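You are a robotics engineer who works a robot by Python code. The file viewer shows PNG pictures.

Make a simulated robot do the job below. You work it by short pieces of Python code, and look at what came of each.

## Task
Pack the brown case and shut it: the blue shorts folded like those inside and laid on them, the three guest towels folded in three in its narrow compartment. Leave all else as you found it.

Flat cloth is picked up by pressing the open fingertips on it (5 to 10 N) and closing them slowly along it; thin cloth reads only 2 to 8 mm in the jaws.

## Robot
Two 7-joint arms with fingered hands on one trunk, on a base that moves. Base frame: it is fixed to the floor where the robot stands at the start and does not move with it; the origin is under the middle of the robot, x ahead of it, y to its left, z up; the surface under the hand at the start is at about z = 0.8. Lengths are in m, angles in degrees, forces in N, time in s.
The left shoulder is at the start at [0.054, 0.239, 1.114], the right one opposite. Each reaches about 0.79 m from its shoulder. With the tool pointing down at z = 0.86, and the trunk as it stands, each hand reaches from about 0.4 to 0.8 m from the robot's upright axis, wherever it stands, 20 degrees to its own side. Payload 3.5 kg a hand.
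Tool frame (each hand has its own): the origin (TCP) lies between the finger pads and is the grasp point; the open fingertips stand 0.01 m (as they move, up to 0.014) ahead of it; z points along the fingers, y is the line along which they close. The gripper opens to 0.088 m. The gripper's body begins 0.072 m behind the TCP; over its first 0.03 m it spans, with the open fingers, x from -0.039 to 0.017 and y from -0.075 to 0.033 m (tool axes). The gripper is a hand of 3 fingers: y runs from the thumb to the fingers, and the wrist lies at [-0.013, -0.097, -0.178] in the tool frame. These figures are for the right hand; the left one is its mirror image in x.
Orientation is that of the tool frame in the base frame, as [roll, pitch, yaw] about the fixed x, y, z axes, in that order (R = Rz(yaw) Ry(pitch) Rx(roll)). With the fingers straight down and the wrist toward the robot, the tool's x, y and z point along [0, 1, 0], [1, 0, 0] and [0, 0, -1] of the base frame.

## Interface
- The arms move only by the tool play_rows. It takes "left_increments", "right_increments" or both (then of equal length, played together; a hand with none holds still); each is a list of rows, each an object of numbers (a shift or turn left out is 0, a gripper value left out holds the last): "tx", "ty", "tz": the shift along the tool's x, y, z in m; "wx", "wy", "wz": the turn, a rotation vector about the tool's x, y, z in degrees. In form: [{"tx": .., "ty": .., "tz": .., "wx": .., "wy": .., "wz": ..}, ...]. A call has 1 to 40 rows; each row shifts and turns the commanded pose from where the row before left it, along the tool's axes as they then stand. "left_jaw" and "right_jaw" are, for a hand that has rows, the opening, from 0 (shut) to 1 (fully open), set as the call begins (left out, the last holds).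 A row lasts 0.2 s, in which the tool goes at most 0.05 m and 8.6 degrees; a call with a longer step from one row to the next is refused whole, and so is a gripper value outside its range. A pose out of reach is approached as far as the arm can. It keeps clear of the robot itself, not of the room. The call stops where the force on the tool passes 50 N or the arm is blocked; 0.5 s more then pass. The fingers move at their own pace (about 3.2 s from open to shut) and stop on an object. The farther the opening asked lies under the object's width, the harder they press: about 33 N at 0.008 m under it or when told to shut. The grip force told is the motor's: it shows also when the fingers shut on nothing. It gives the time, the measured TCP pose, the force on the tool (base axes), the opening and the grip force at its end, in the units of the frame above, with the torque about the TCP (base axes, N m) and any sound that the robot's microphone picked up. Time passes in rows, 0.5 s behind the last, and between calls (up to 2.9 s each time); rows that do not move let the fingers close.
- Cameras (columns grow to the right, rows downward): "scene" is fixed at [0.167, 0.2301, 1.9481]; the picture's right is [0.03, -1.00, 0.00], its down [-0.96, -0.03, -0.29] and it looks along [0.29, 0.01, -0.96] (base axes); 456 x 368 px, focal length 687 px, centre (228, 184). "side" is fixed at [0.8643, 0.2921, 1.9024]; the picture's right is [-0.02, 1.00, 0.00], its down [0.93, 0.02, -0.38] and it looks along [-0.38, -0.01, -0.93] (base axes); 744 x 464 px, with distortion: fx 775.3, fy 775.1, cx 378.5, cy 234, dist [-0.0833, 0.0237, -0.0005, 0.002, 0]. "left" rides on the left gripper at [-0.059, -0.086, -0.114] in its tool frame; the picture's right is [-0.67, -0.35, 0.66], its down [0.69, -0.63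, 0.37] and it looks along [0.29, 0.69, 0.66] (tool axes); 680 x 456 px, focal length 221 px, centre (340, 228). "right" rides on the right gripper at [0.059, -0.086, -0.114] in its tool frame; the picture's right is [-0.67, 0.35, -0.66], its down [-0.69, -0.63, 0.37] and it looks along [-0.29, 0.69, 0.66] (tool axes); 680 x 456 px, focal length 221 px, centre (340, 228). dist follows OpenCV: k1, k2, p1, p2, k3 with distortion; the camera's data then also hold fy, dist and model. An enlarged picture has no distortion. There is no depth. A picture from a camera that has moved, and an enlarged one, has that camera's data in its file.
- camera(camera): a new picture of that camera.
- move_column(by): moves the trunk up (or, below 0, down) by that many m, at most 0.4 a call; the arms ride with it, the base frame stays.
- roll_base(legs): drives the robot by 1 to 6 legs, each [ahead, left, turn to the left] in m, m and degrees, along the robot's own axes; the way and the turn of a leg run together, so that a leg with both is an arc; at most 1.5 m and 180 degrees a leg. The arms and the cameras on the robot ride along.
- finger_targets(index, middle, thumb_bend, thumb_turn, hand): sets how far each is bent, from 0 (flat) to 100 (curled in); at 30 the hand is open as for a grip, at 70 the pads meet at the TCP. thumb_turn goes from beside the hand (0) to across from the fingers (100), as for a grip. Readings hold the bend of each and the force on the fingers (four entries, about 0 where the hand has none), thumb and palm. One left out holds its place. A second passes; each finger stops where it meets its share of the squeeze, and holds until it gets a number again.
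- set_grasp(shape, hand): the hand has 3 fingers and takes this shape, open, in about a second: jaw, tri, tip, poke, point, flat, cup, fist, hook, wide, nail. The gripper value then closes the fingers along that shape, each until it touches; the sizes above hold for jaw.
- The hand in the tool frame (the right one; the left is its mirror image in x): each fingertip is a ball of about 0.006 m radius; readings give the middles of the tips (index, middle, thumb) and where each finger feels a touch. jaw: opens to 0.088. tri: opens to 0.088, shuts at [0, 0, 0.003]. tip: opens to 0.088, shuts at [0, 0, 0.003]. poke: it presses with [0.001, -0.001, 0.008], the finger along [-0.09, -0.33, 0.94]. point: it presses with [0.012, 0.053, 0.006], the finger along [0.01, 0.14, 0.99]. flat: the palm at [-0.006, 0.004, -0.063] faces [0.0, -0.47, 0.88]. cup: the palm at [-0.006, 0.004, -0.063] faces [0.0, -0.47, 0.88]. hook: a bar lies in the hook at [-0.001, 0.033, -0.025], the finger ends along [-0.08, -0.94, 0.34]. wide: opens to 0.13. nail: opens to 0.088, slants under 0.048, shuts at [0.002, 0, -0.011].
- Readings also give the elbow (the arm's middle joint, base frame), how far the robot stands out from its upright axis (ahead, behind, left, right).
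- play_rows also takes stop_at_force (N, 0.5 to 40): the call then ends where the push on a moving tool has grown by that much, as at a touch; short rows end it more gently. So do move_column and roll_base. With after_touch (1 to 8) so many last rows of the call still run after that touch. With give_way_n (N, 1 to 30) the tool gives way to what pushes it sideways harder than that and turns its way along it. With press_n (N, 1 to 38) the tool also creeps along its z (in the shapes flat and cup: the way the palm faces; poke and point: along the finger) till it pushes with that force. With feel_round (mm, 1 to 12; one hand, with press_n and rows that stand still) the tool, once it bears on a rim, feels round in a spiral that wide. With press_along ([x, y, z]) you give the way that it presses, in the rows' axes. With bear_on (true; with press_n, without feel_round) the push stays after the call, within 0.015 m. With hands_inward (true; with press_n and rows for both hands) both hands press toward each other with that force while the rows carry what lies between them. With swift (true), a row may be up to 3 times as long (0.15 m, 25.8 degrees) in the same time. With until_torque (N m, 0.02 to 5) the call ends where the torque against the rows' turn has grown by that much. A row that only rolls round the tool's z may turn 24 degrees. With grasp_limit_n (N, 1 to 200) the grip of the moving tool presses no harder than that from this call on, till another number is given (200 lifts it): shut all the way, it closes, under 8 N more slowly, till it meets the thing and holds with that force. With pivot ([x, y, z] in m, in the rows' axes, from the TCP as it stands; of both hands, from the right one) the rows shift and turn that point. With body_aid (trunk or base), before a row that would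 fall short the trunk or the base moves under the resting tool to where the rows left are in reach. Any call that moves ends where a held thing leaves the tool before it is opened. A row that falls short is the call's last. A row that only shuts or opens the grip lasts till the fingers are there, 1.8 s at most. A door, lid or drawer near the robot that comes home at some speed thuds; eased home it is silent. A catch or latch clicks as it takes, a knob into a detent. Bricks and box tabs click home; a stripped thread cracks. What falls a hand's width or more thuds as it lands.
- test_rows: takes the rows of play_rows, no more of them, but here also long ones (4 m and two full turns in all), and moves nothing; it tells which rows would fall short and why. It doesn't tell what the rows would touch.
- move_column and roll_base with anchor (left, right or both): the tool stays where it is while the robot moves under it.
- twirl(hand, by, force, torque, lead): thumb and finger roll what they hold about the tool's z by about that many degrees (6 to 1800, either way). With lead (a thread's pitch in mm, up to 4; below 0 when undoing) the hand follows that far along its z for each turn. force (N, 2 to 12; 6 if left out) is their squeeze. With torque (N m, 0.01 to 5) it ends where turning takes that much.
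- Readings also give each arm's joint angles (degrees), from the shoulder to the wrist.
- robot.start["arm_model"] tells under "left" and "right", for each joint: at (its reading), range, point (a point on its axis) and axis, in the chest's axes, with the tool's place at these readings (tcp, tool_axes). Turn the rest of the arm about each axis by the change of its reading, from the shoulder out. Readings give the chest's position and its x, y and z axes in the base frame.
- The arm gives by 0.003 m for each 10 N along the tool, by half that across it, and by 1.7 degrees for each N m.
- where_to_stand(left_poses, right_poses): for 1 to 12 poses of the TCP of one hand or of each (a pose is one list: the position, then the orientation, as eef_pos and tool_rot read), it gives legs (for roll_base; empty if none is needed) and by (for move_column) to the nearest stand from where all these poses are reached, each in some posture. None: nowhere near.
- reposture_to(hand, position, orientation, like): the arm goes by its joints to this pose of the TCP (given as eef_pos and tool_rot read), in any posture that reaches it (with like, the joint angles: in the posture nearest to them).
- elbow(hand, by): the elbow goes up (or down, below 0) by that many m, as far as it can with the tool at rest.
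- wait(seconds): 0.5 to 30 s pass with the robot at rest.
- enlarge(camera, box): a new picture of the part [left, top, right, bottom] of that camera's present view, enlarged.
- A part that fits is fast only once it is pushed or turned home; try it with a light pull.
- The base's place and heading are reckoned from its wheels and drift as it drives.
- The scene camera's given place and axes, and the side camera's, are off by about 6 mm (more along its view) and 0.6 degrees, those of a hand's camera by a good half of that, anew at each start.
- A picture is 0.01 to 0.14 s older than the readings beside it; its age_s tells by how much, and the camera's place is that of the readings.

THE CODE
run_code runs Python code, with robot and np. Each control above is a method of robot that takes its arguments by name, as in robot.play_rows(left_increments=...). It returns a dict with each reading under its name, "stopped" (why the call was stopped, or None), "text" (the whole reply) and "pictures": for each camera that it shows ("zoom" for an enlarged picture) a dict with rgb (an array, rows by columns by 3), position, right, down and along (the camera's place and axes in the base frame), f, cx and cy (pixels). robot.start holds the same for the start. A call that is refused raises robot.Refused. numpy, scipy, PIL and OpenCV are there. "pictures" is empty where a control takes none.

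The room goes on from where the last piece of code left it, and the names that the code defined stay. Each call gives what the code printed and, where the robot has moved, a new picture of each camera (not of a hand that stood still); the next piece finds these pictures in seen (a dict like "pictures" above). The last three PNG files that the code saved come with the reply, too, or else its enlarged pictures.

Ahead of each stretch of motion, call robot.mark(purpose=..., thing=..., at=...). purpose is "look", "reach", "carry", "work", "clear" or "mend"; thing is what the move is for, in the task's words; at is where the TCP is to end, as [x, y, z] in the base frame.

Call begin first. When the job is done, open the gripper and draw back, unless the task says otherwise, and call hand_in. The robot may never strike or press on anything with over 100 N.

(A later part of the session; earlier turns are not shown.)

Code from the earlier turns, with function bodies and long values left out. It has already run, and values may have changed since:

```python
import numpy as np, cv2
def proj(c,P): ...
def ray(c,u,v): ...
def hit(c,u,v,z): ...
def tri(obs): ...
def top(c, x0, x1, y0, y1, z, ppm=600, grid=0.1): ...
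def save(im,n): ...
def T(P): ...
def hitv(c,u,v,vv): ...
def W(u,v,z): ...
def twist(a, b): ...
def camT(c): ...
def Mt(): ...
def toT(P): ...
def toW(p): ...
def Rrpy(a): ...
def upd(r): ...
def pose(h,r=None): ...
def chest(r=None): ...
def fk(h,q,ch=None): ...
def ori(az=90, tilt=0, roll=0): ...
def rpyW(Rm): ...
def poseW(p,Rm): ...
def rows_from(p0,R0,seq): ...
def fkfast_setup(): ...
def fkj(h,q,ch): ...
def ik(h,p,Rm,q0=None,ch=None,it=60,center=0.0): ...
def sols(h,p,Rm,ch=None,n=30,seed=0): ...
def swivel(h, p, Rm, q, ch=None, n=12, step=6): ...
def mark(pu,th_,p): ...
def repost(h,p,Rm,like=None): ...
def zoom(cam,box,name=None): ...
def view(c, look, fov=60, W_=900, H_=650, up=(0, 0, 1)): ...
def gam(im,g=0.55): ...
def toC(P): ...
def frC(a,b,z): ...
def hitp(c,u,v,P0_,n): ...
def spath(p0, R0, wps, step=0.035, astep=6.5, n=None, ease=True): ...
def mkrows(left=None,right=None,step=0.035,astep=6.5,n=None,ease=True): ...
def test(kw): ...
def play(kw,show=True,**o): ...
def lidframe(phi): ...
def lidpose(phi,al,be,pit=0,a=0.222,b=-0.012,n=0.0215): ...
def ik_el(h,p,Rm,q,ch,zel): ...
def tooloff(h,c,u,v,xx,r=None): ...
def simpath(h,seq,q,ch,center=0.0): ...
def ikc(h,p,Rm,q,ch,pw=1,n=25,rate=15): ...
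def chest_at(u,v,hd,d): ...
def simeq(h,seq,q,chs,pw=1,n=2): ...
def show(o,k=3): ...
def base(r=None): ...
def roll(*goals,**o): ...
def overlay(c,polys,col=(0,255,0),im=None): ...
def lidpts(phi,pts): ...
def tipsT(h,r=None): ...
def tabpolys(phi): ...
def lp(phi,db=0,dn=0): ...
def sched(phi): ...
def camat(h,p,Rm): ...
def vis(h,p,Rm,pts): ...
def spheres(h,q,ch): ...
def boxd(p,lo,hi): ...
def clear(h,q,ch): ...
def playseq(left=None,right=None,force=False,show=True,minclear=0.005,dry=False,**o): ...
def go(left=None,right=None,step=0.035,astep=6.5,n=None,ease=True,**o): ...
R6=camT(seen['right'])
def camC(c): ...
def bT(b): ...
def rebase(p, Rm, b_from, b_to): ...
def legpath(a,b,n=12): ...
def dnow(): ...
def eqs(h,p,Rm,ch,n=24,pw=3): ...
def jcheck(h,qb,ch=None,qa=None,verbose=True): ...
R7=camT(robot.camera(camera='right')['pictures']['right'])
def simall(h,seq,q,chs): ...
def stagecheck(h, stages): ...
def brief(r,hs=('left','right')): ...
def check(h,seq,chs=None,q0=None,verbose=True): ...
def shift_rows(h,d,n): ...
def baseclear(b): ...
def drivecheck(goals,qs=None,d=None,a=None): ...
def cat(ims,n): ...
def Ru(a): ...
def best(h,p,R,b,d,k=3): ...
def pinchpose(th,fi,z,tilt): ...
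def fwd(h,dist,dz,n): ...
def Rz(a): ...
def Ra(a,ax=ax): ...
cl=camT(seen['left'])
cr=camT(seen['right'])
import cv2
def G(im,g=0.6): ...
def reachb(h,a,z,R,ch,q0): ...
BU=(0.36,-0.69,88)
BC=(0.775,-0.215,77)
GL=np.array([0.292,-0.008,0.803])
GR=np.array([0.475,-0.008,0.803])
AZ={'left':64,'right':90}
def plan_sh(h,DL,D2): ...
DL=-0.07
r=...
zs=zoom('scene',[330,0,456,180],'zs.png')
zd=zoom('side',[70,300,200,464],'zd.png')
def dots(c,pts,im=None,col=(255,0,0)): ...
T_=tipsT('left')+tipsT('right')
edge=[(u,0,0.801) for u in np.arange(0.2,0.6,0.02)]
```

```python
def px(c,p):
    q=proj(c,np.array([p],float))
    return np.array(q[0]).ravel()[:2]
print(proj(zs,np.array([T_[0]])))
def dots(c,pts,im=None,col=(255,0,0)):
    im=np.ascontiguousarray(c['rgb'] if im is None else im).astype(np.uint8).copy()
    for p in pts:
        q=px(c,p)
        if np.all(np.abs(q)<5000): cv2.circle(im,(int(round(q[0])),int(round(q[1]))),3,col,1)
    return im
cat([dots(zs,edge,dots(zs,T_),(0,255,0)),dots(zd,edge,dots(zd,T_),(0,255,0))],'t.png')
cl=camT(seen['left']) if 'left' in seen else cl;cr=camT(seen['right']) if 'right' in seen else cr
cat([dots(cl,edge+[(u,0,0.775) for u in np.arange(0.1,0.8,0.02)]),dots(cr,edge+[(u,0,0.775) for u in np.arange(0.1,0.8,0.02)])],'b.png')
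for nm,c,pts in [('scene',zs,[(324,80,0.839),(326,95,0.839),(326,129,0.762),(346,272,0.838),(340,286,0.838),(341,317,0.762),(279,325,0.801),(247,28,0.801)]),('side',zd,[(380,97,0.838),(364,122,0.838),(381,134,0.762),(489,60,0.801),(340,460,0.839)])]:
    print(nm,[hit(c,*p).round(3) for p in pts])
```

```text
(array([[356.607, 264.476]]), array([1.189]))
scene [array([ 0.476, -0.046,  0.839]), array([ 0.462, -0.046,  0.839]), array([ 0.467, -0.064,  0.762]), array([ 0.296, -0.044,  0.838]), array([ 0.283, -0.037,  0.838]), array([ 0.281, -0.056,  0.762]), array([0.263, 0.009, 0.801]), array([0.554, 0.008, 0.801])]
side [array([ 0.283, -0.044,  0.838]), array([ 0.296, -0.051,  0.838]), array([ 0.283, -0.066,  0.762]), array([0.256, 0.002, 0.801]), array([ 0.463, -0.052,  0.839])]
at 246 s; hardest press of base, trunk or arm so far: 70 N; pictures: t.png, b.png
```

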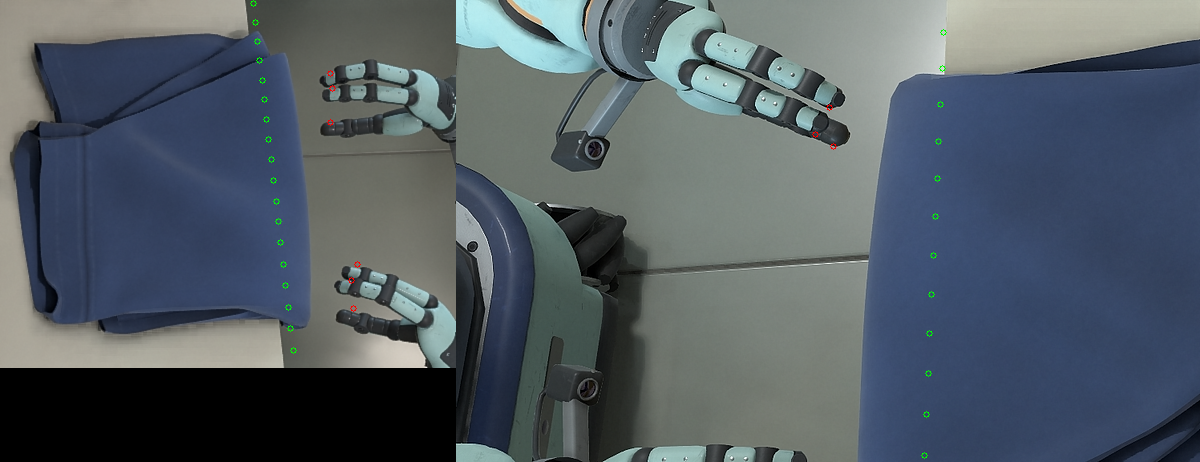

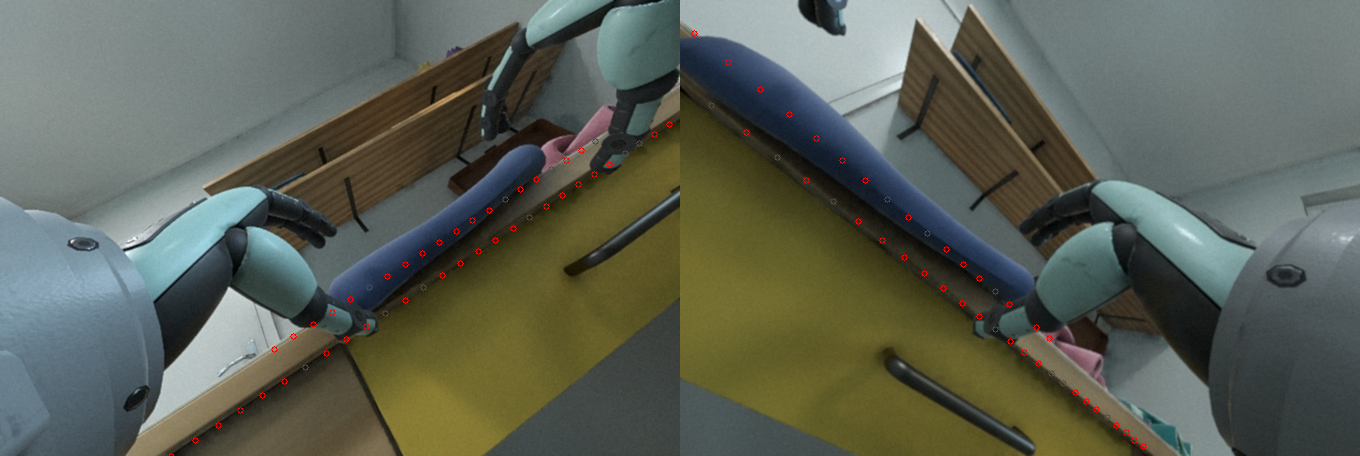

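```python
GL=np.array([0.298,-0.0085,0.811]);GR=np.array([0.470,-0.0055,0.811])
mark('reach','blue shorts',GR)
r=go(left=[(GL+[0,0,-0.003],ori(64,78))],right=[(GR+[0,0,-0.003],ori(90,78))],step=0.02)
L=shift_rows('left',(0,0,0.004),8)+[dict(tx=0.0)]*5
Rr=shift_rows('right',(0,0,0.004),8)+[dict(tx=0.0)]*5
r=play(dict(left_increments=L,right_increments=Rr),left_jaw=0.0,right_jaw=0.0)
print(tipsT('left'),tipsT('right'))
zs=zoom('scene',[300,0,456,180],'zs.png')
```

```text
CHECK left 4 (0.039, 'palm-table', 3, 0) q [ 36.  -2.   3.  79. -47.  28.  35.] elbz [0.76, 0.75, 0.75, 0.75] err [0.0, 0.0, 0.0, 0.0]
CHECK right 4 (0.05, 'palm-table', 3, 0) q [ 50.  26. -49.  79. -67. -65. 135.] elbz [0.79, 0.79, 0.81, 0.8] err [0.0, 0.0, 0.0, 0.0]
t 247.2 stopped: None | base [ 0.351 -0.693 88.1  ]
  left [ 0.298 -0.008  0.808] z [ 0.43  0.88 -0.21] y [0.09 0.19 0.98] F [ 0.5  2.8 -1.9] gap 0.068 grip 0.0 q [ 35.  -1.   2.  80. -45.  27.  35.] elb [ 0.15 -0.46  0.75]
  right [ 0.471 -0.005  0.808] z [ 0.    0.98 -0.21] y [-0.    0.21  0.98] F [0.6 0.2 1. ] gap 0.0657 grip 0.1 q [ 51.  27. -51.  80. -64. -67. 135.] elb [ 0.68 -0.4   0.81]
t 252.6 stopped: None | base [ 0.351 -0.693 88.1  ]
  left [ 0.298 -0.009  0.813] z [ 0.43  0.88 -0.2 ] y [0.09 0.19 0.98] F [4.3 0.9 2.4] gap 0.0 grip 24.8 q [ 35.  -1.   2.  81. -45.  26.  36.] elb [ 0.15 -0.46  0.75]
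  right [ 0.47  -0.005  0.812] z [-0.    0.98 -0.21] y [-0.    0.21  0.98] F [-0.3  2.8  1.4] gap 0.0 grip 25.4 q [ 51.  27. -50.  80. -64. -67. 134.] elb [ 0.68 -0.4   0.81]
[array([ 0.305, -0.008,  0.817]), array([ 0.293, -0.001,  0.815]), array([ 0.299, -0.01 ,  0.799])] [array([ 0.465, -0.001,  0.815]), array([0.479, 0.   , 0.815]), array([ 0.471, -0.004,  0.799])]
at 253 s; hardest press of base, trunk or arm so far: 70 N; pictures: scene, right, left, side, zs.png
```

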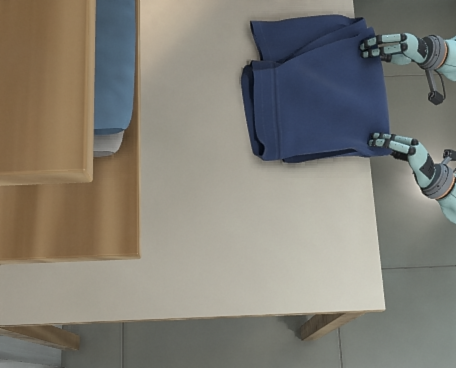

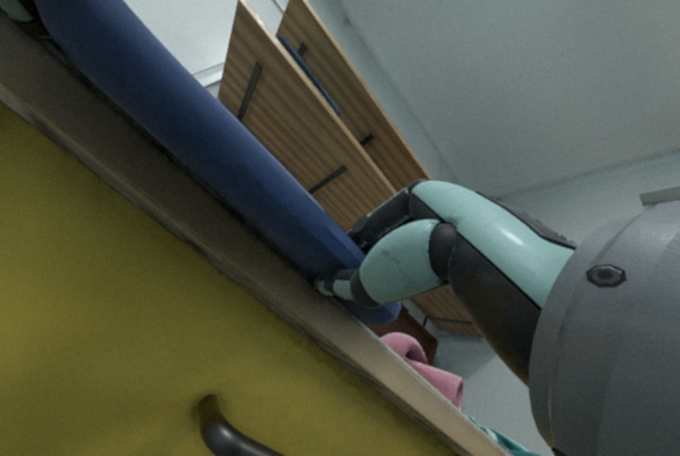

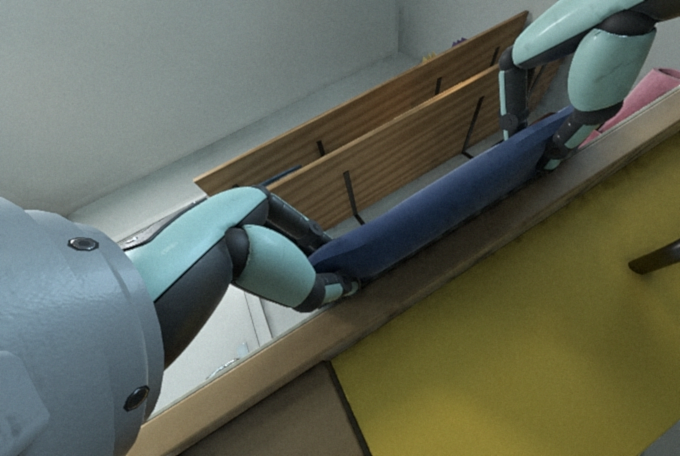

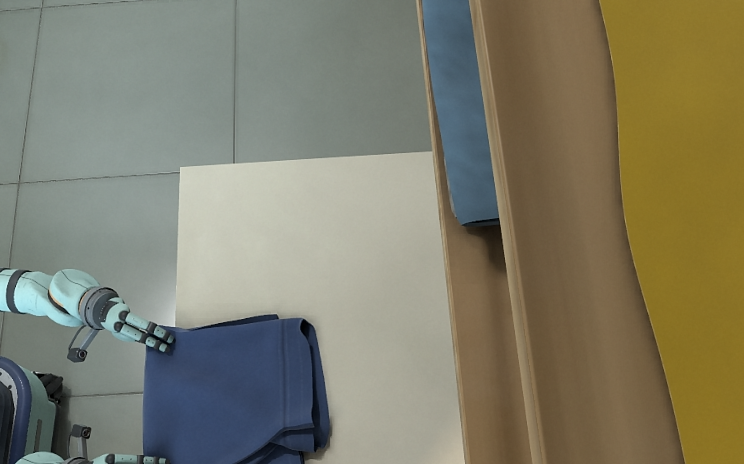

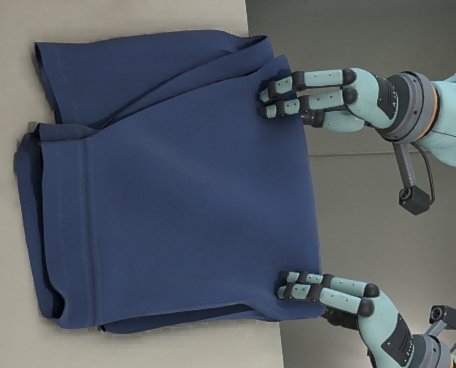

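```python
pl,_=pose('left');pr,_=pose('right')
mark('carry','blue shorts',pr+[0,0.02,0.13])
r=go(left=[(pl+[0,-0.003,0.03],ori(64,78)),(pl+[0.002,0.02,0.135],ori(64,70))],right=[(pr+[0,-0.003,0.03],ori(90,78)),(pr+[0.0,0.02,0.135],ori(90,70))],step=0.025)
zs=zoom('scene',[220,0,420,180],'zs.png')
```

```text
CHECK left 7 (0.044, 'palm-table', 0, 0) q [ 50.  28. -21.  98. -19. -20.  64.] elbz [0.79, 0.8, 0.82, 0.82] err [0.0, 0.0, 0.0, 0.0]
CHECK right 7 (0.054, 'palm-table', 0, 3) q [ 58.  29. -36.  97. -32. -59.  94.] elbz [0.78, 0.8, 0.85, 0.84] err [0.0, 0.0, 0.0, 0.0]
t 255.5 stopped: None | base [ 0.351 -0.693 88.1  ]
  left [0.301 0.012 0.947] z [ 0.41  0.85 -0.34] y [0.14 0.31 0.94] F [ 2.2  3.7 -2.4] gap 0.0 grip 25.0 q [ 50.  28. -22.  99. -19. -22.  64.] elb [ 0.03 -0.37  0.82]
  right [0.47  0.015 0.947] z [ 0.    0.94 -0.34] y [0.   0.34 0.94] F [ 0.1  1.4 -0.1] gap 0.0 grip 24.5 q [ 61.  33. -41.  98. -28. -64. 100.] elb [ 0.7  -0.36  0.86]
at 256 s; hardest press of base, trunk or arm so far: 70 N; pictures: scene, right, left, side, zs.png
```

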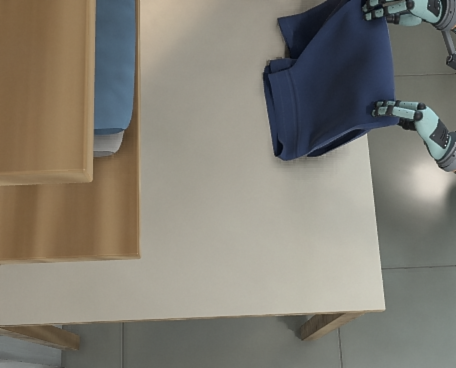

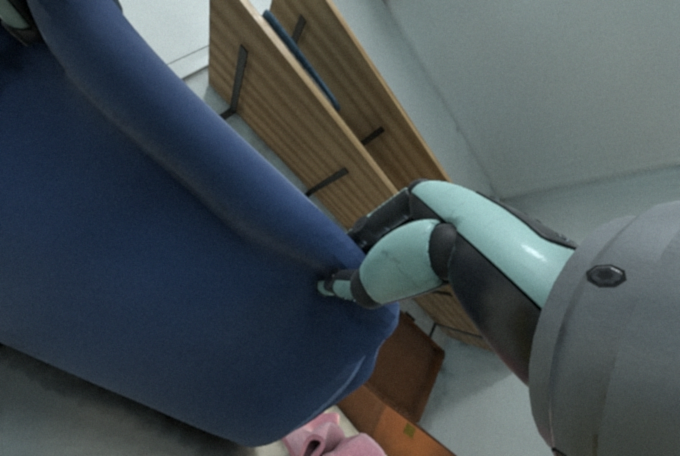

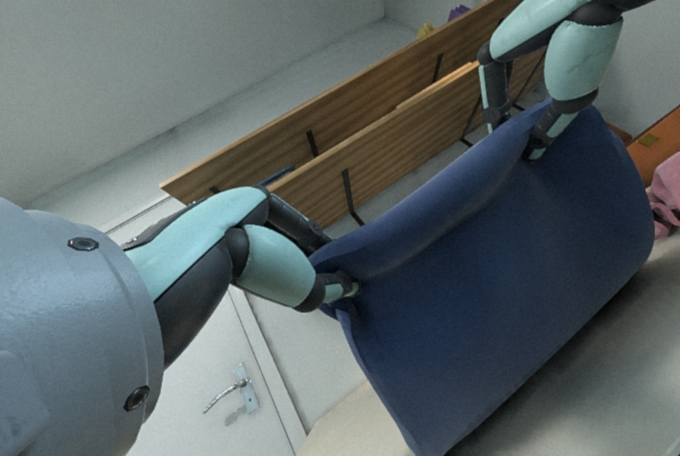

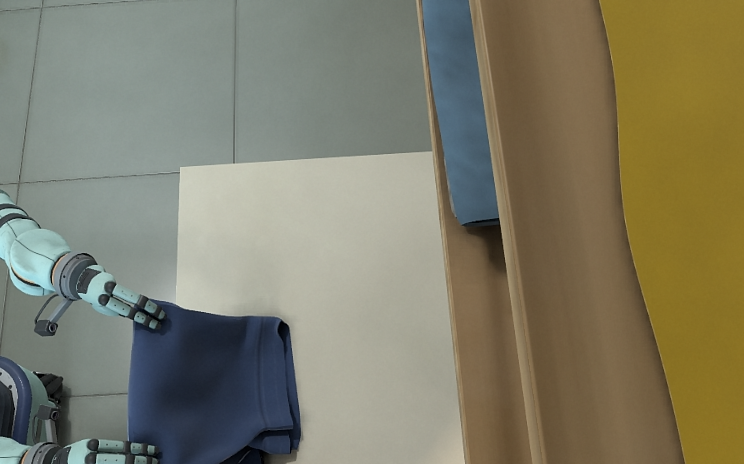

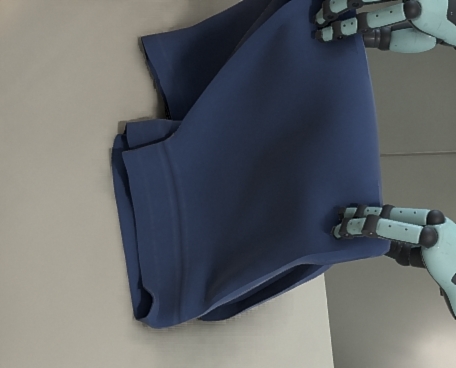

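```python
AA={'left':0.016,'right':0.186}
wp={}
for h in ('left','right'):
    p,_=pose(h);az=AZ[h]
    C=np.array(frC(AA[h]-0.07,0.085,1.15));RC=ori(az-3,60)
    c0,Rc0=rebase(C,RC,base(),BC)
    print(c0)
    wp[h]=[(p+[0.015,0.0,0.115],ori(az+3,64)),(c0,Rc0)]
mark('carry','blue shorts',C)
r=go(left=wp['left'],right=wp['right'],step=0.03)
print(drivecheck([(0.62,-0.45,82),BC]));print(drivecheck([BC]))
```

```text
[ 0.375 -0.04   1.15 ]
[ 0.543 -0.015  1.15 ]
CHECK left 9 (0.136, 'flange-table', 0, 3) q [ 84.  27. -26. 107.  24. -83.  68.] elbz [0.91, 0.94, 0.96, 0.95] err [0.0, 0.0, 0.0, 0.0]
CHECK right 9 (0.141, 'palm-table', 0, 3) q [ 77.  52. -22. 110.  34. -69.  68.] elbz [0.93, 0.93, 0.99, 0.98] err [0.0, 0.0, 0.0, 0.0]
t 258.4 stopped: None | base [ 0.351 -0.693 88.1  ]
  left [ 0.376 -0.041  1.15 ] z [ 0.27  0.83 -0.5 ] y [0.16 0.47 0.87] F [ 2.3  2.8 -1.5] gap 0.0 grip 25.1 q [ 85.  28. -27. 108.  25. -83.  69.] elb [ 0.09 -0.27  0.96]
  right [ 0.544 -0.016  1.15 ] z [-0.12  0.86 -0.5 ] y [-0.07  0.5   0.87] F [0.4 1.4 0.7] gap 0.0 grip 25.0 q [ 79.  57. -26. 110.  34. -68.  73.] elb [ 0.78 -0.35  1.  ]
DRIVE {'left': (0.07, 'elbow-table', array([ 0.62, -0.45, 82.  ])), 'right': (0.108, 'elbow-table', array([ 0.78, -0.21, 77.  ]))} column 0.01 legs 0.035
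0.07
DRIVE {'left': (0.07, 'elbow-table', array([ 0.55, -0.44, 82.55])), 'right': (0.108, 'elbow-table', array([ 0.78, -0.21, 77.  ]))} column 0.01 legs 0.035
0.07
at 258 s; hardest press of base, trunk or arm so far: 70 N; pictures: scene, right, left, side
```

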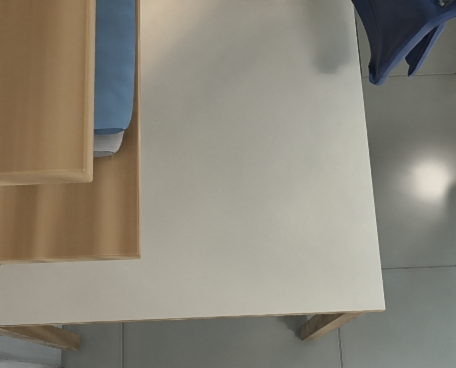

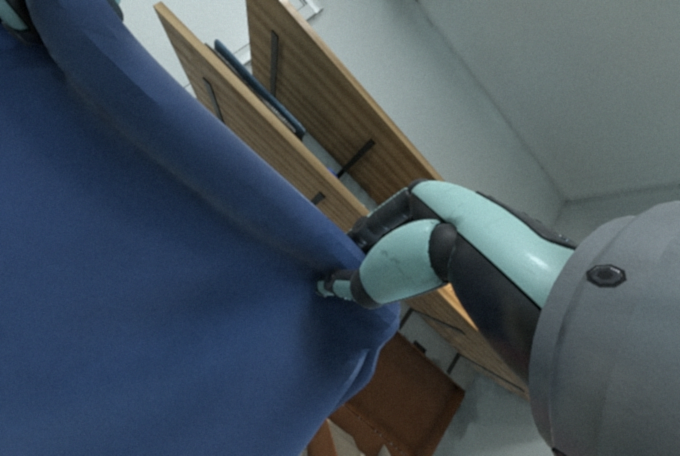

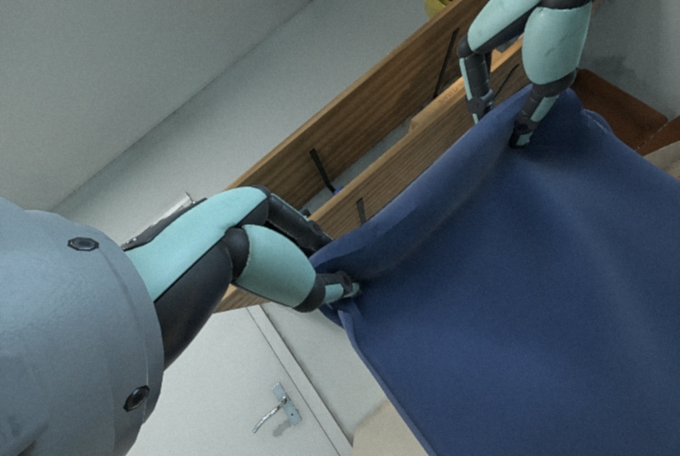

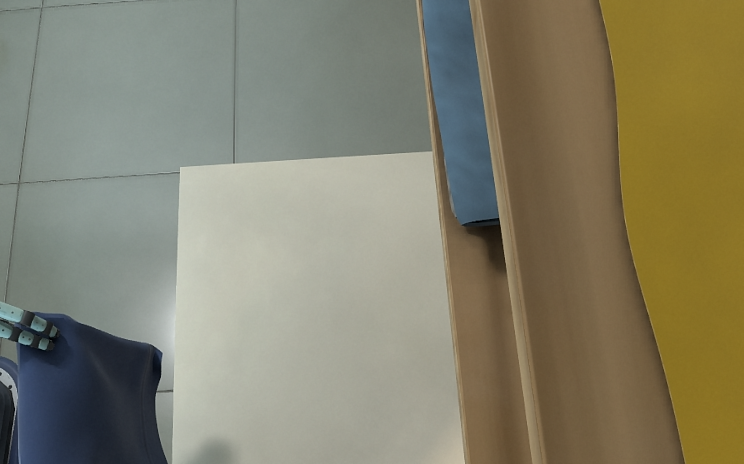

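```python
cs=camT(seen['scene']);cd=camT(seen['side'])
print(tri([(cs,374,82),(cd,160,352)]),pose('left')[0])
BC=(0.775,-0.218,77)
mark('carry','blue shorts',frC(0.116,0.085,1.15))
r=roll(BC)
```

```text
(array([0.34 , 0.024, 0.955]), array([0.001, 0.001])) [ 0.376 -0.041  1.15 ]
t 262.6 stopped: None | base [ 0.78 -0.22 76.8 ]
  left [0.929 0.415 1.149] z [ 0.42  0.76 -0.5 ] y [0.25 0.43 0.87] F [ 1.1  0.4 -2.4] gap 0.0 grip 25.3 q [ 85.  28. -27. 108.  25. -83.  69.] elb [0.61 0.24 0.96]
  right [1.098 0.407 1.15 ] z [ 0.05  0.86 -0.5 ] y [0.03 0.5  0.87] F [-0.9 -0.2  0.5] gap 0.0 grip 25.1 q [ 79.  57. -26. 110.  34. -68.  73.] elb [1.27 0.03 1.  ]
at 263 s; hardest press of base, trunk or arm so far: 70 N; pictures: scene, right, left, side
```

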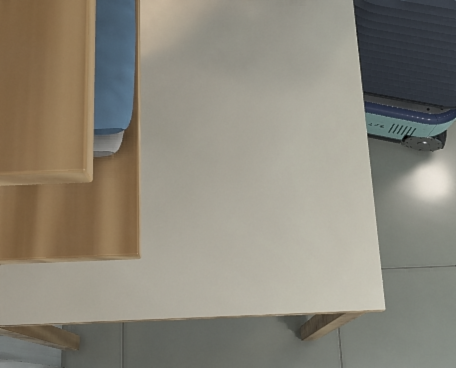

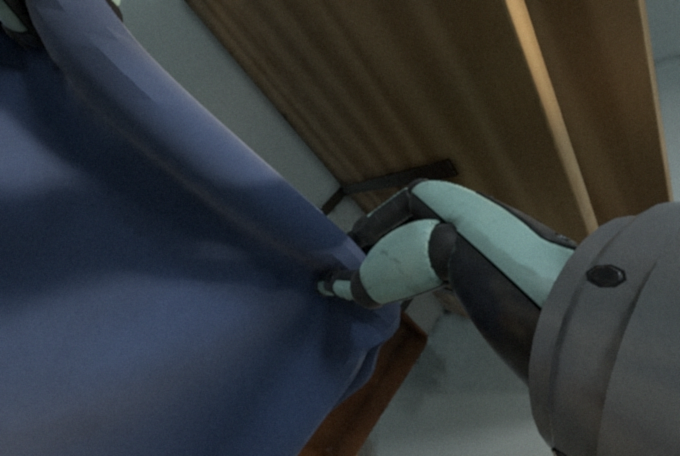

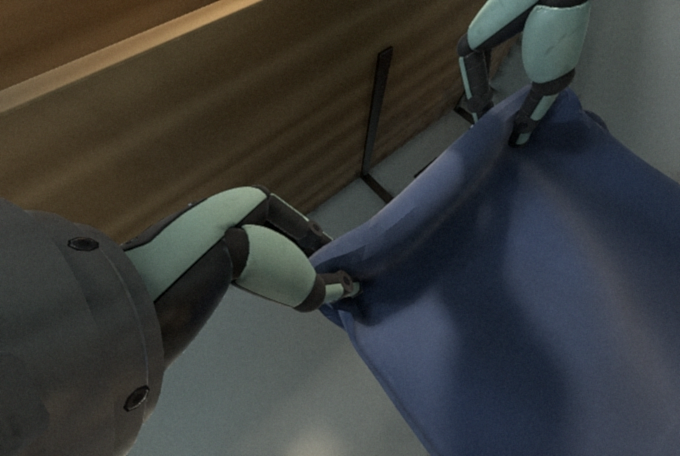

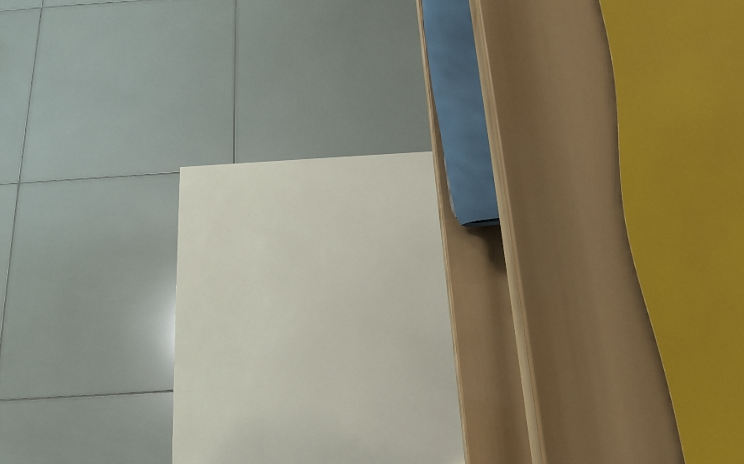

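```python
cl=camT(seen['left']);cr=camT(seen['right'])
print(tri([(cl,386,50),(cr,452,166)]),tri([(cl,364,175),(cr,343,190)]))
cat([G(R6['rgb']),G(R7['rgb'])],'a.png')
zr=zoom('right',[290,130,500,456],'zr.png')
save(G(zr['rgb'],0.5),'zr.png')
```

```text
(array([1.161, 0.461, 1.348]), array([0.002, 0.002])) (array([1.153, 0.752, 1.348]), array([0.001, 0.001]))
at 265 s; hardest press of base, trunk or arm so far: 70 N; pictures: a.png, zr.png
```

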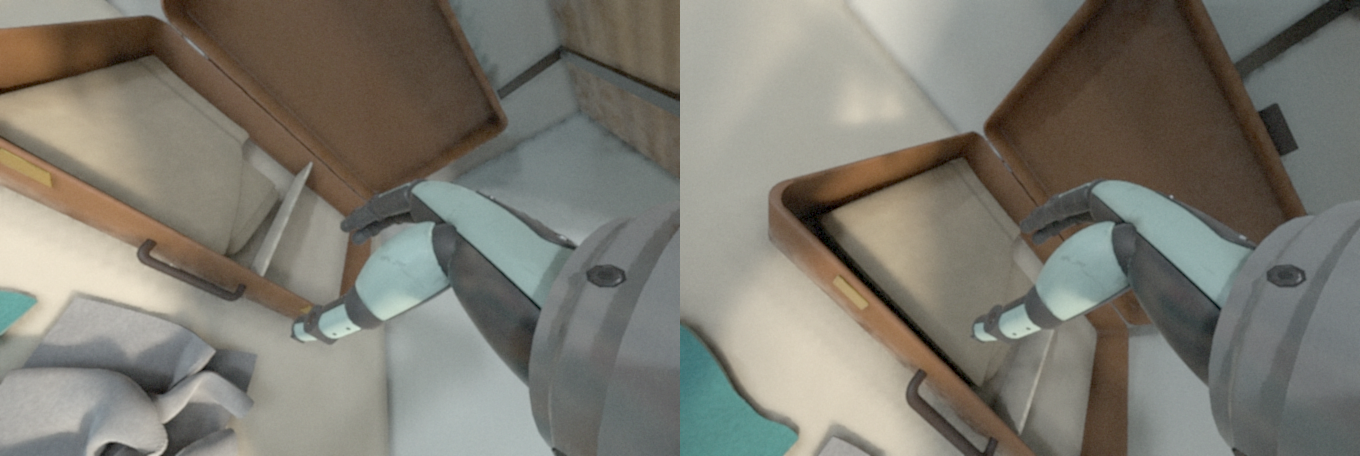

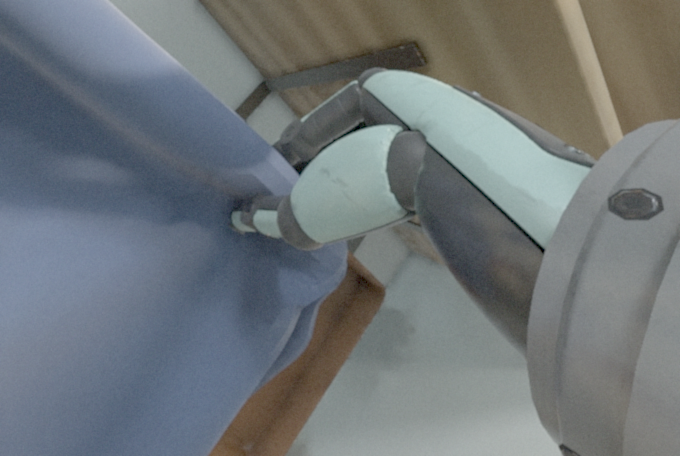

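```python
print('R7 bracket corner',hit(R7,664,4,1.348),'R6 bracket2',hit(R6,562,52,1.348))
def ray(c,u,v):
    p=hit(c,u,v,c['position'][2]+0.1);d=p-c['position']
    q=px(c,c['position']+d)
    z=proj(c,np.array([c['position']+d]))[1][0]
    return c['position'],d/np.linalg.norm(d)*np.sign(z)
def hitv(c,u,v,vv,ax=1):
    o,d=ray(c,u,v);return o+d*(vv-o[ax])/d[ax]
for vv in (0.72,0.745):
    print('R7 bracket vertical at v',vv,hitv(R7,560,70,vv),hitv(R7,620,32,vv))
print('now bracket',hitv(cl,385,196,0.745),hitv(cr,328,208,0.745))
for z in (1.21,1.22,1.23):
    print(z,'lid corner R6',hit(R6,507,125,z),'now',hit(zr,385,290,z))
print(tri([(R6,507,125),(zr,385,290)]))
```

```text
R7 bracket corner [1.149 0.749 1.348] R6 bracket2 [1.499 0.749 1.348]
Traceback (most recent call last):
  File "code141", line 3, in ray
    p=hit(c,u,v,c['position'][2]+0.1);d=p-c['position']
  File "code3", line 20, in hit
    d=ray(c,u,v); t=(z-c['position'][2])/d[2]
  File "code141", line 3, in ray
    p=hit(c,u,v,c['position'][2]+0.1);d=p-c['position']
  File "code3", line 20, in hit
    d=ray(c,u,v); t=(z-c['position'][2])/d[2]
RecursionError: maximum recursion depth exceeded
at 265 s; hardest press of base, trunk or arm so far: 70 N; pictures: none, as the robot has not moved
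```

```python
print([k for k in cd.keys()])
def ray(c,u,v):
    fy=c.get('fy',c['f'])
    if c.get('dist') is not None and np.any(np.array(c['dist'])!=0):
        K=np.array([[c['f'],0,c['cx']],[0,fy,c['cy']],[0,0,1.]])
        x,y=cv2.undistortPoints(np.array([[[u,v]]],float),K,np.array(c['dist'],float)).ravel()
    else: x,y=(u-c['cx'])/c['f'],(v-c['cy'])/fy
    d=np.array(c['along'])+x*np.array(c['right'])+y*np.array(c['down'])
    return d/np.linalg.norm(d)
def hitv(c,u,v,vv,ax=1):
    o=c['position'];d=ray(c,u,v);return o+d*(vv-o[ax])/d[ax]
print(px(cd,hit(cd,100,400,0.8)),px(cl,hit(cl,386,50,1.348)),tri([(cl,386,50),(cr,452,166)]))
print('R7 bracket vertical',hitv(R7,560,70,0.749),hitv(R7,620,32,0.749))
print('now bracket',hitv(cl,385,196,0.752),hitv(cr,328,208,0.752))
for z in (1.21,1.22,1.23):
    print(z,'lid corner R6',hit(R6,507,125,z),'now',hit(zr,385,290,z))
print(tri([(R6,507,125),(zr,385,290)]))
```

```text
['position', 'right', 'down', 'along', 'f', 'cx', 'cy', 'fy', 'dist', 'model', 'age_s', 'rgb']
[100.047 399.998] [385.992  49.999] (array([1.161, 0.461, 1.348]), array([0.002, 0.002]))
R7 bracket vertical [1.147 0.749 1.25 ] [1.149 0.749 1.311]
now bracket [1.153 0.752 1.269] [1.156 0.752 1.29 ]
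1.21 lid corner R6 [1.439 0.56  1.21 ] now [1.48  0.615 1.21 ]
1.22 lid corner R6 [1.503 0.648 1.22 ] now [1.538 0.66  1.22 ]
1.23 lid corner R6 [1.567 0.737 1.23 ] now [1.596 0.704 1.23 ]
(array([1.48 , 0.615, 1.213]), array([0.003, 0.003]))
at 265 s; hardest press of base, trunk or arm so far: 70 N; pictures: none, as the robot has not moved
```

```python
AA={'left':0.024,'right':0.193}
def laypath(h):
    a=AA[h];az=AZ[h]-3
    f=lambda b,z,t,da=0:(np.array(frC(a+da,b+0.003,z)),ori(az,t))
    return [f(0.19,1.125,60,-0.005),f(0.236,1.07,60),f(0.234,1.035,59)],[f(0.205,0.995,56),f(0.15,0.945,46),f(0.10,0.90,31),f(0.068,0.868,17)]
for D2 in (None,-0.03,-0.01):
  for h in ('left','right'):
    p1,p2=laypath(h)
    st=([('col',D2)] if D2 else [])+[('rows',p1),('rows',p2)]
    print(D2,h);stagecheck(h,st[:-1]);stagecheck(h,st)
```

```text
None left
[8] CHECK left 8 (0.066, 'elbow-table', 0, 0) q [ 91.  15. -36.  53.  -8. -35.  74.] elbz [0.94, 0.97, 0.98, 0.97] err [0.0, 0.0, 0.0, 0.0]
[8, 18] CHECK left 18 (-0.01, 'elbow-table', 14, 0) q [ 76.   9. -34.  82.  37. -93.  68.] elbz [0.86, 0.92, 0.89, 0.89] err [0.0, 0.0, 0.0, 0.0]
None right
[8] CHECK right 8 (0.065, 'elbow-table', 7, 1) q [ 81.  42. -31.  61.  15. -21.  52.] elbz [0.94, 0.96, 0.97, 0.97] err [0.0, 0.0, 0.0, 0.0]
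[8, 18] CHECK right 18 (0.015, 'elbow-table', 12, 1) q [ 66.  62. -38.  96.  63. -66.  57.] elbz [0.91, 0.94, 0.97, 0.96] err [0.0, 0.0, 0.0, 0.0]
-0.03 left
[4, 12] CHECK left 12 (0.061, 'elbow-table', 1, 0) q [ 88.  10. -34.  40. -28. -24.  85.] elbz [0.99, 1.01, 1.02, 1.01] err [0.0, 0.0, 0.0, 0.0]
[4, 12, 22] CHECK left 22 (0.03, 'elbow-table', 18, 0) q [ 70.   8. -37.  75.  32. -81.  65.] elbz [0.9, 0.95, 0.93, 0.93] err [0.0, 0.0, 0.0, 0.0]
-0.03 right
[4, 12] CHECK right 12 (0.076, 'elbow-table', 1, 0) q [ 77.  35. -30.  50.   3. -11.  53.] elbz [0.99, 1.0, 1.0, 1.0] err [0.0, 0.0, 0.0, 0.0]
[4, 12, 22] CHECK right 22 (0.041, 'flange-case', 21, 3) q [ 63.  57. -44.  89.  57. -57.  54.] elbz [0.93, 0.96, 1.01, 0.99] err [0.0, 0.0, 0.0, 0.0]
-0.01 left
[4, 12] CHECK left 12 (0.065, 'elbow-table', 0, 0) q [ 88.   5. -32.  29. -49. -19. 101.] elbz [1.03, 1.04, 1.05, 1.04] err [0.0, 0.0, 0.0, 0.0]
[4, 12, 22] CHECK left 22 (0.037, 'flange-case', 21, 1) q [ 68.   6. -37.  70.  29. -76.  62.] elbz [0.92, 0.97, 0.95, 0.95] err [0.0, 0.0, 0.0, 0.0]
-0.01 right
[4, 12] CHECK right 12 (0.08, 'elbow-table', 1, 0) q [ 76.  30. -27.  42.  -5.  -5.  54.] elbz [1.01, 1.02, 1.02, 1.02] err [0.0, 0.0, 0.0, 0.0]
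[4, 12, 22] CHECK right 22 (0.041, 'flange-case', 21, 3) q [ 62.  56. -48.  85.  55. -52.  54.] elbz [0.94, 0.98, 1.04, 1.01] err [0.0, 0.0, 0.0, 0.0]
at 265 s; hardest press of base, trunk or arm so far: 70 N; pictures: none, as the robot has not moved
```

```python
mark('carry','blue shorts',laypath('right')[0][1][0])
r=upd(robot.move_column(by=float(-0.025-dnow()),anchor='both'));brief(r)
r=go(left=laypath('left')[0][:2],right=laypath('right')[0][:2],step=0.022)
```

```text
t 266.2 stopped: None | base [ 0.78 -0.22 76.8 ]
  left [0.929 0.415 1.148] z [ 0.42  0.76 -0.5 ] y [0.25 0.43 0.87] F [ 2.   0.  -2.2] gap 0.0 grip 25.2 q [ 75.  28. -32. 106.  16. -74.  71.] elb [0.59 0.21 0.99]
  right [1.098 0.407 1.149] z [ 0.05  0.86 -0.5 ] y [0.03 0.5  0.87] F [0.4 1.2 0.6] gap 0.0 grip 24.9 q [ 69.  54. -29. 108.  24. -60.  75.] elb [1.26 0.   1.02]
CHECK left 11 (0.083, 'elbow-table', 1, 0) q [ 89.  11. -35.  41. -22. -25.  82.] elbz [1.01, 1.03, 1.04, 1.03] err [0.0, 0.0, 0.0, 0.0]
CHECK right 11 (0.095, 'elbow-table', 1, 0) q [ 80.  36. -32.  49.   4. -12.  56.] elbz [1.01, 1.02, 1.03, 1.02] err [0.0, 0.0, 0.0, 0.0]
t 269.9 stopped: None | base [ 0.78 -0.22 76.8 ]
  left [1.009 0.572 1.072] z [ 0.42  0.76 -0.5 ] y [0.25 0.43 0.87] F [ 2.7  0.7 -1.4] gap 0.0 grip 25.1 q [ 89.  12. -36.  43. -20. -26.  80.] elb [0.69 0.2  1.03]
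  right [1.179 0.564 1.071] z [ 0.05  0.86 -0.5 ] y [0.03 0.5  0.87] F [-0.4  0.6  0.1] gap 0.0 grip 24.9 q [ 80.  37. -33.  51.   5. -13.  57.] elb [1.19 0.07 1.03]
at 270 s; hardest press of base, trunk or arm so far: 70 N; pictures: scene, right, left, side
```

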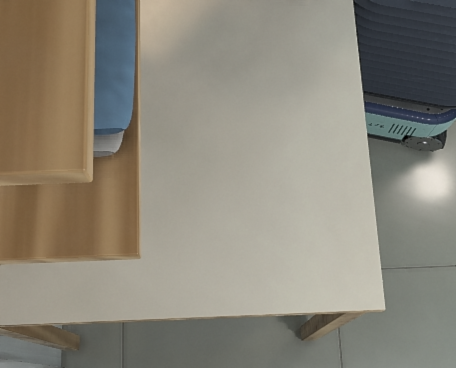

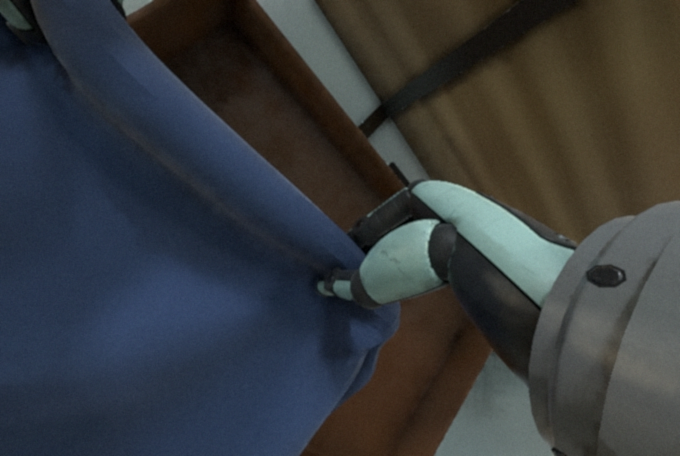

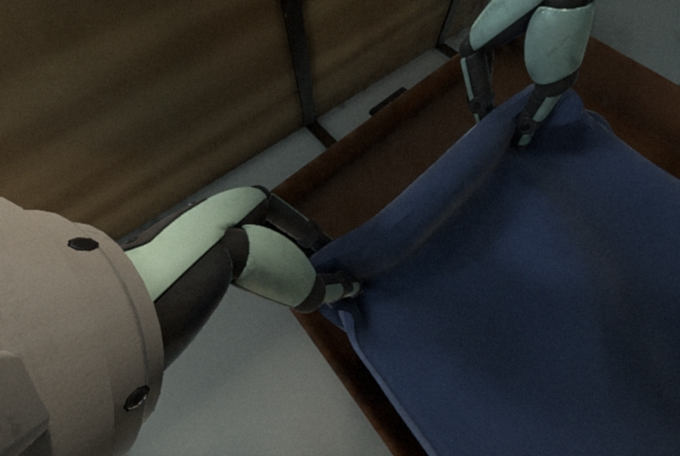

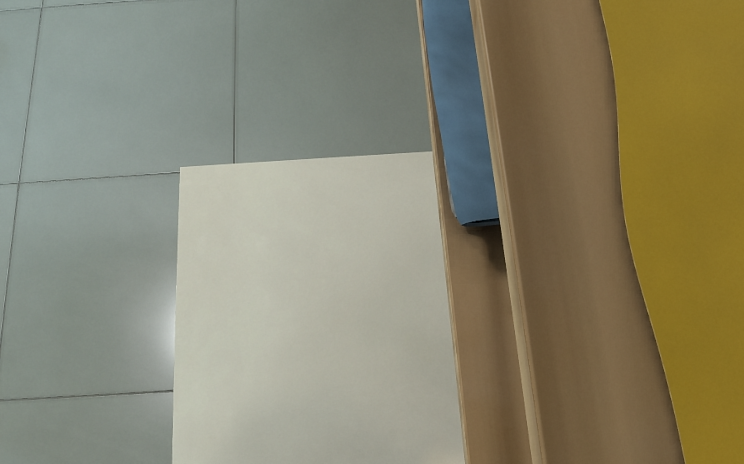

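```python
w={h:laypath(h)[0][2:]+laypath(h)[1][:3] for h in ('left','right')}
mark('carry','blue shorts',w['right'][-1][0])
r=go(left=w['left'],right=w['right'],step=0.018,astep=4)
cl=camT(seen['left']);cr=camT(seen['right'])
cat([G(cl['rgb']),G(cr['rgb'])],'b.png')
```

```text
CHECK left 15 (0.032, 'elbow-table', 14, 0) q [ 68.  11. -38.  77.  17. -67.  65.] elbz [0.9, 0.94, 0.93, 0.93] err [0.0, 0.0, 0.0, 0.0]
CHECK right 15 (0.043, 'flange-case', 14, 1) q [ 59.  53. -39.  88.  38. -46.  57.] elbz [0.92, 0.95, 0.98, 0.97] err [0.0, 0.0, 0.0, 0.0]
t 273.8 stopped: None | base [ 0.78 -0.22 76.8 ]
  left [1.005 0.434 0.901] z [ 0.25  0.45 -0.86] y [0.41 0.75 0.52] F [ 3.3  0.  -0.6] gap 0.0 grip 24.6 q [ 69.  12. -40.  77.  18. -68.  68.] elb [0.65 0.17 0.93]
  right [1.173 0.427 0.9  ] z [ 0.03  0.52 -0.86] y [0.04 0.85 0.52] F [0.  2.7 1. ] gap 0.0 grip 25.3 q [ 61.  56. -44.  89.  37. -44.  62.] elb [ 1.27 -0.02  0.99]
at 274 s; hardest press of base, trunk or arm so far: 70 N; pictures: scene, right, left, side, b.png
```

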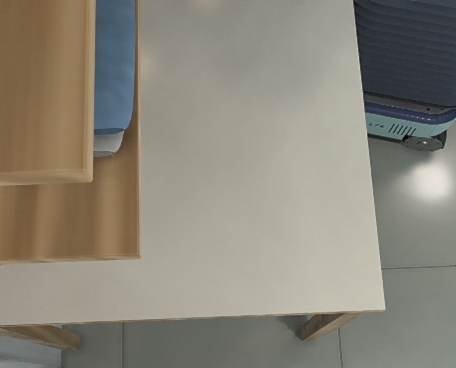

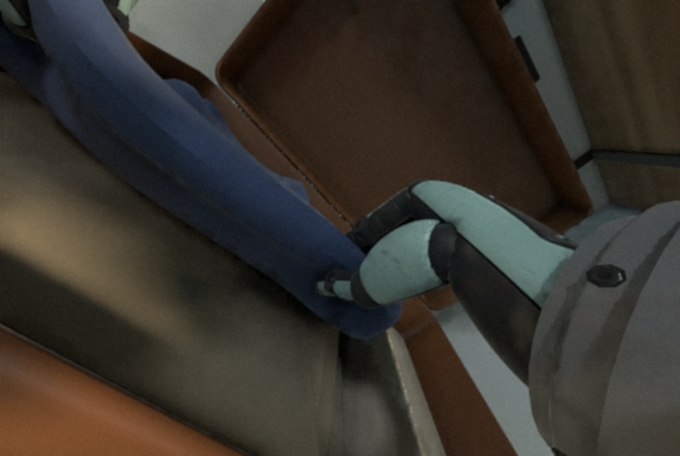

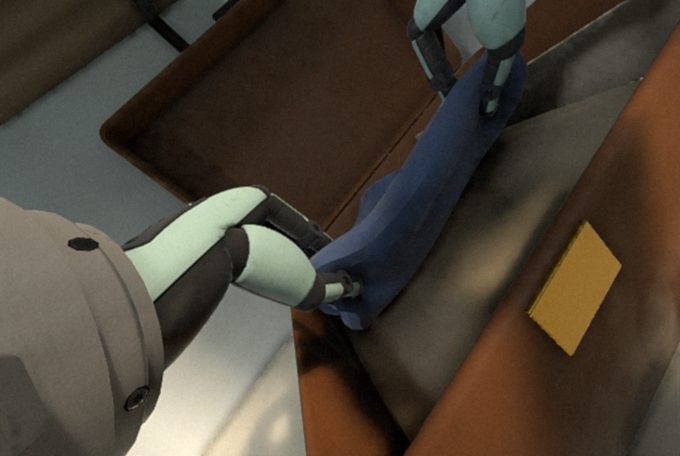

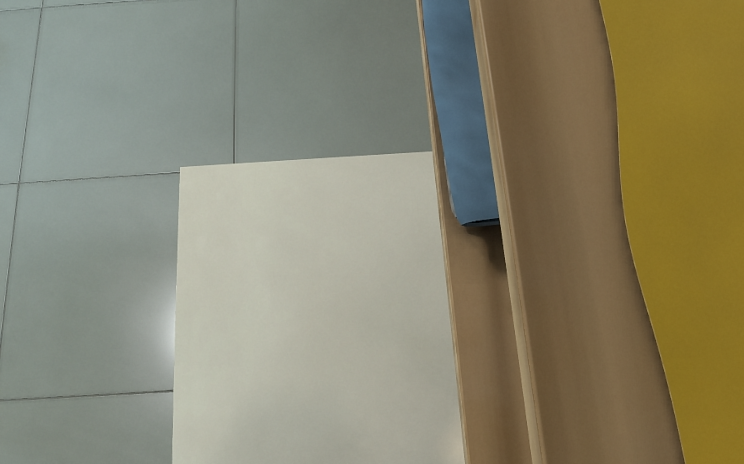

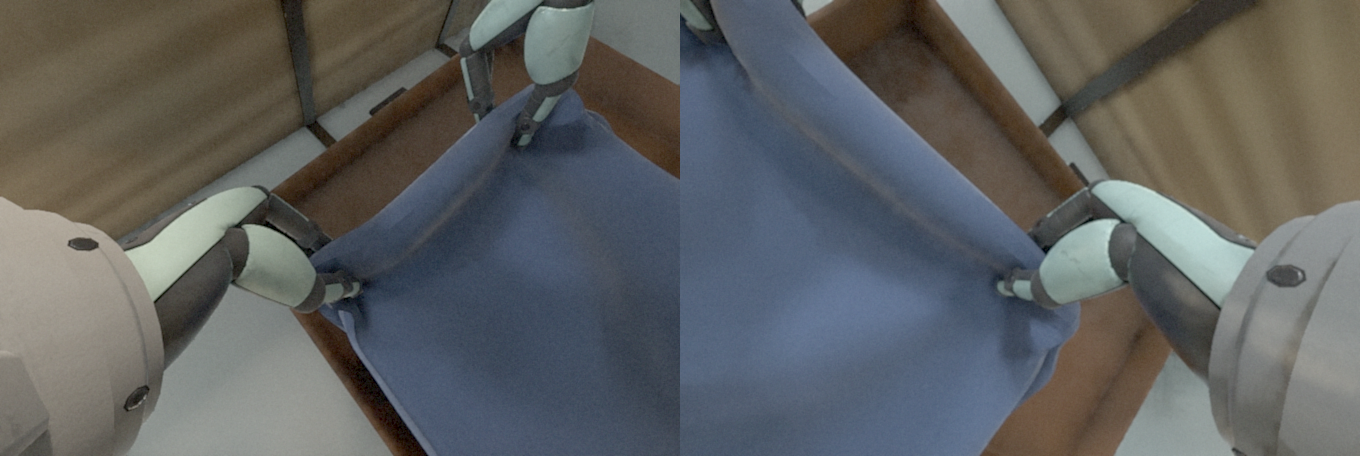

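```python
cl=camT(seen['left']);cr=camT(seen['right'])
def caselines():
    P=[]
    for a in np.arange(-0.046,0.5,0.02): P+= [frC(a,0,0.886),frC(a,0.335,0.886)]
    for b in np.arange(0,0.335,0.02): P+=[frC(-0.046,b,0.886),frC(0.5,b,0.886),frC(0.303,b,0.867)]
    return [np.array(p) for p in P]
def dots(c,pts,im=None,col=(255,0,0)):
    im=np.ascontiguousarray(c['rgb'] if im is None else im).astype(np.uint8).copy()
    for p in pts:
        q,z=proj(c,np.array([p],float));q=q[0]
        if z[0]>0 and np.all(np.abs(q)<5000): cv2.circle(im,(int(round(q[0])),int(round(q[1]))),2,col,-1)
    return im
cat([dots(cl,caselines(),G(cl['rgb']),(0,255,0)),dots(cr,caselines(),G(cr['rgb']),(0,255,0))],'b.png')
print(toC(pose('left')[0]),toC(pose('right')[0]))
```

```text
[0.025 0.101 0.901] [0.193 0.102 0.9  ]
at 274 s; hardest press of base, trunk or arm so far: 70 N; pictures: b.png
```

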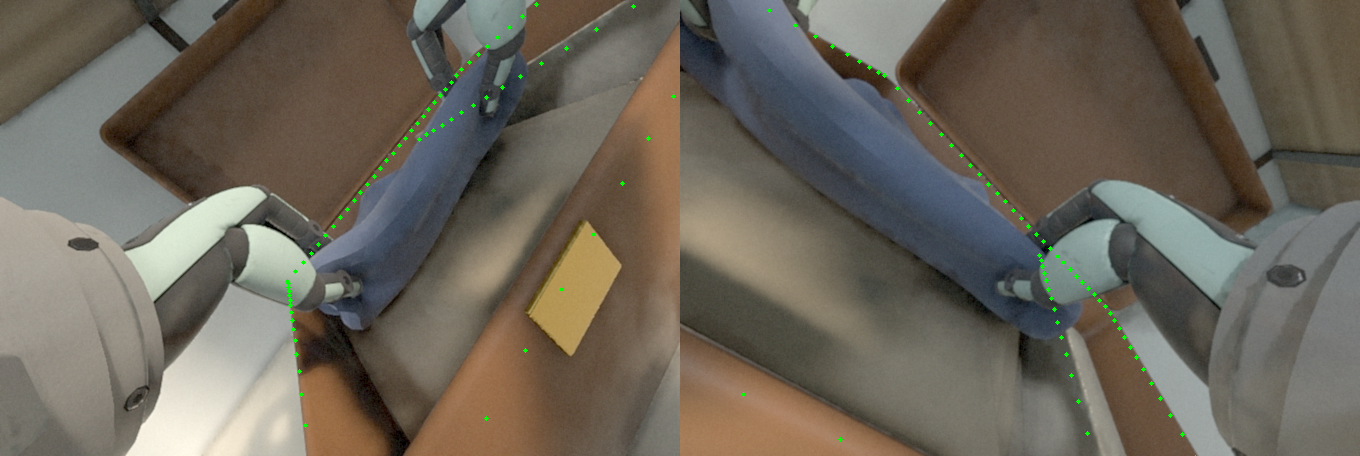

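```python
for z in (0.886,0.895):
    print(z,[toC(hit(cl,*p,z)) for p in [(407,452),(500,302),(678,22)]],[toC(hit(cr,*p,z)) for p in [(2,326),(236,454)]])
for z in (0.867,0.875,0.886):
    print('divider',z,[toC(hit(cl,*p,z)) for p in [(535,62),(622,2)]],[toC(hit(cr,*p,z)) for p in [(392,335),(436,452)]])
print('left rim',[toC(hit(cl,*p,0.886)) for p in [(291,312),(306,452)]])
print('sample front edge',[toC(hit(cl,*p,0.835)) for p in [(640,80),(505,127),(410,440),(352,335)]])
```

```text
0.886 [array([-0.008,  0.012,  0.886]), array([0.044, 0.013, 0.886]), array([0.189, 0.011, 0.886])] [array([0.118, 0.005, 0.886]), array([0.172, 0.003, 0.886])]
0.895 [array([-0.005,  0.005,  0.895]), array([0.041, 0.005, 0.895]), array([0.167, 0.004, 0.895])] [array([ 0.12 , -0.   ,  0.895]), array([ 0.167, -0.001,  0.895])]
divider 0.867 [array([0.317, 0.131, 0.867]), array([0.328, 0.073, 0.867])] [array([0.33 , 0.161, 0.867]), array([0.34 , 0.061, 0.867])]
divider 0.875 [array([0.29 , 0.115, 0.875]), array([0.3  , 0.062, 0.875])] [array([0.312, 0.143, 0.875]), array([0.321, 0.053, 0.875])]
divider 0.886 [array([0.253, 0.094, 0.886]), array([0.261, 0.048, 0.886])] [array([0.287, 0.118, 0.886]), array([0.295, 0.041, 0.886])]
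left rim [array([-0.046,  0.2  ,  0.886]), array([-0.047,  0.049,  0.886])]
sample front edge [array([0.252, 0.053, 0.835]), array([0.269, 0.157, 0.835]), array([-0.024,  0.055,  0.835]), array([-0.02 ,  0.16 ,  0.835])]
at 274 s; hardest press of base, trunk or arm so far: 70 N; pictures: none, as the robot has not moved
```

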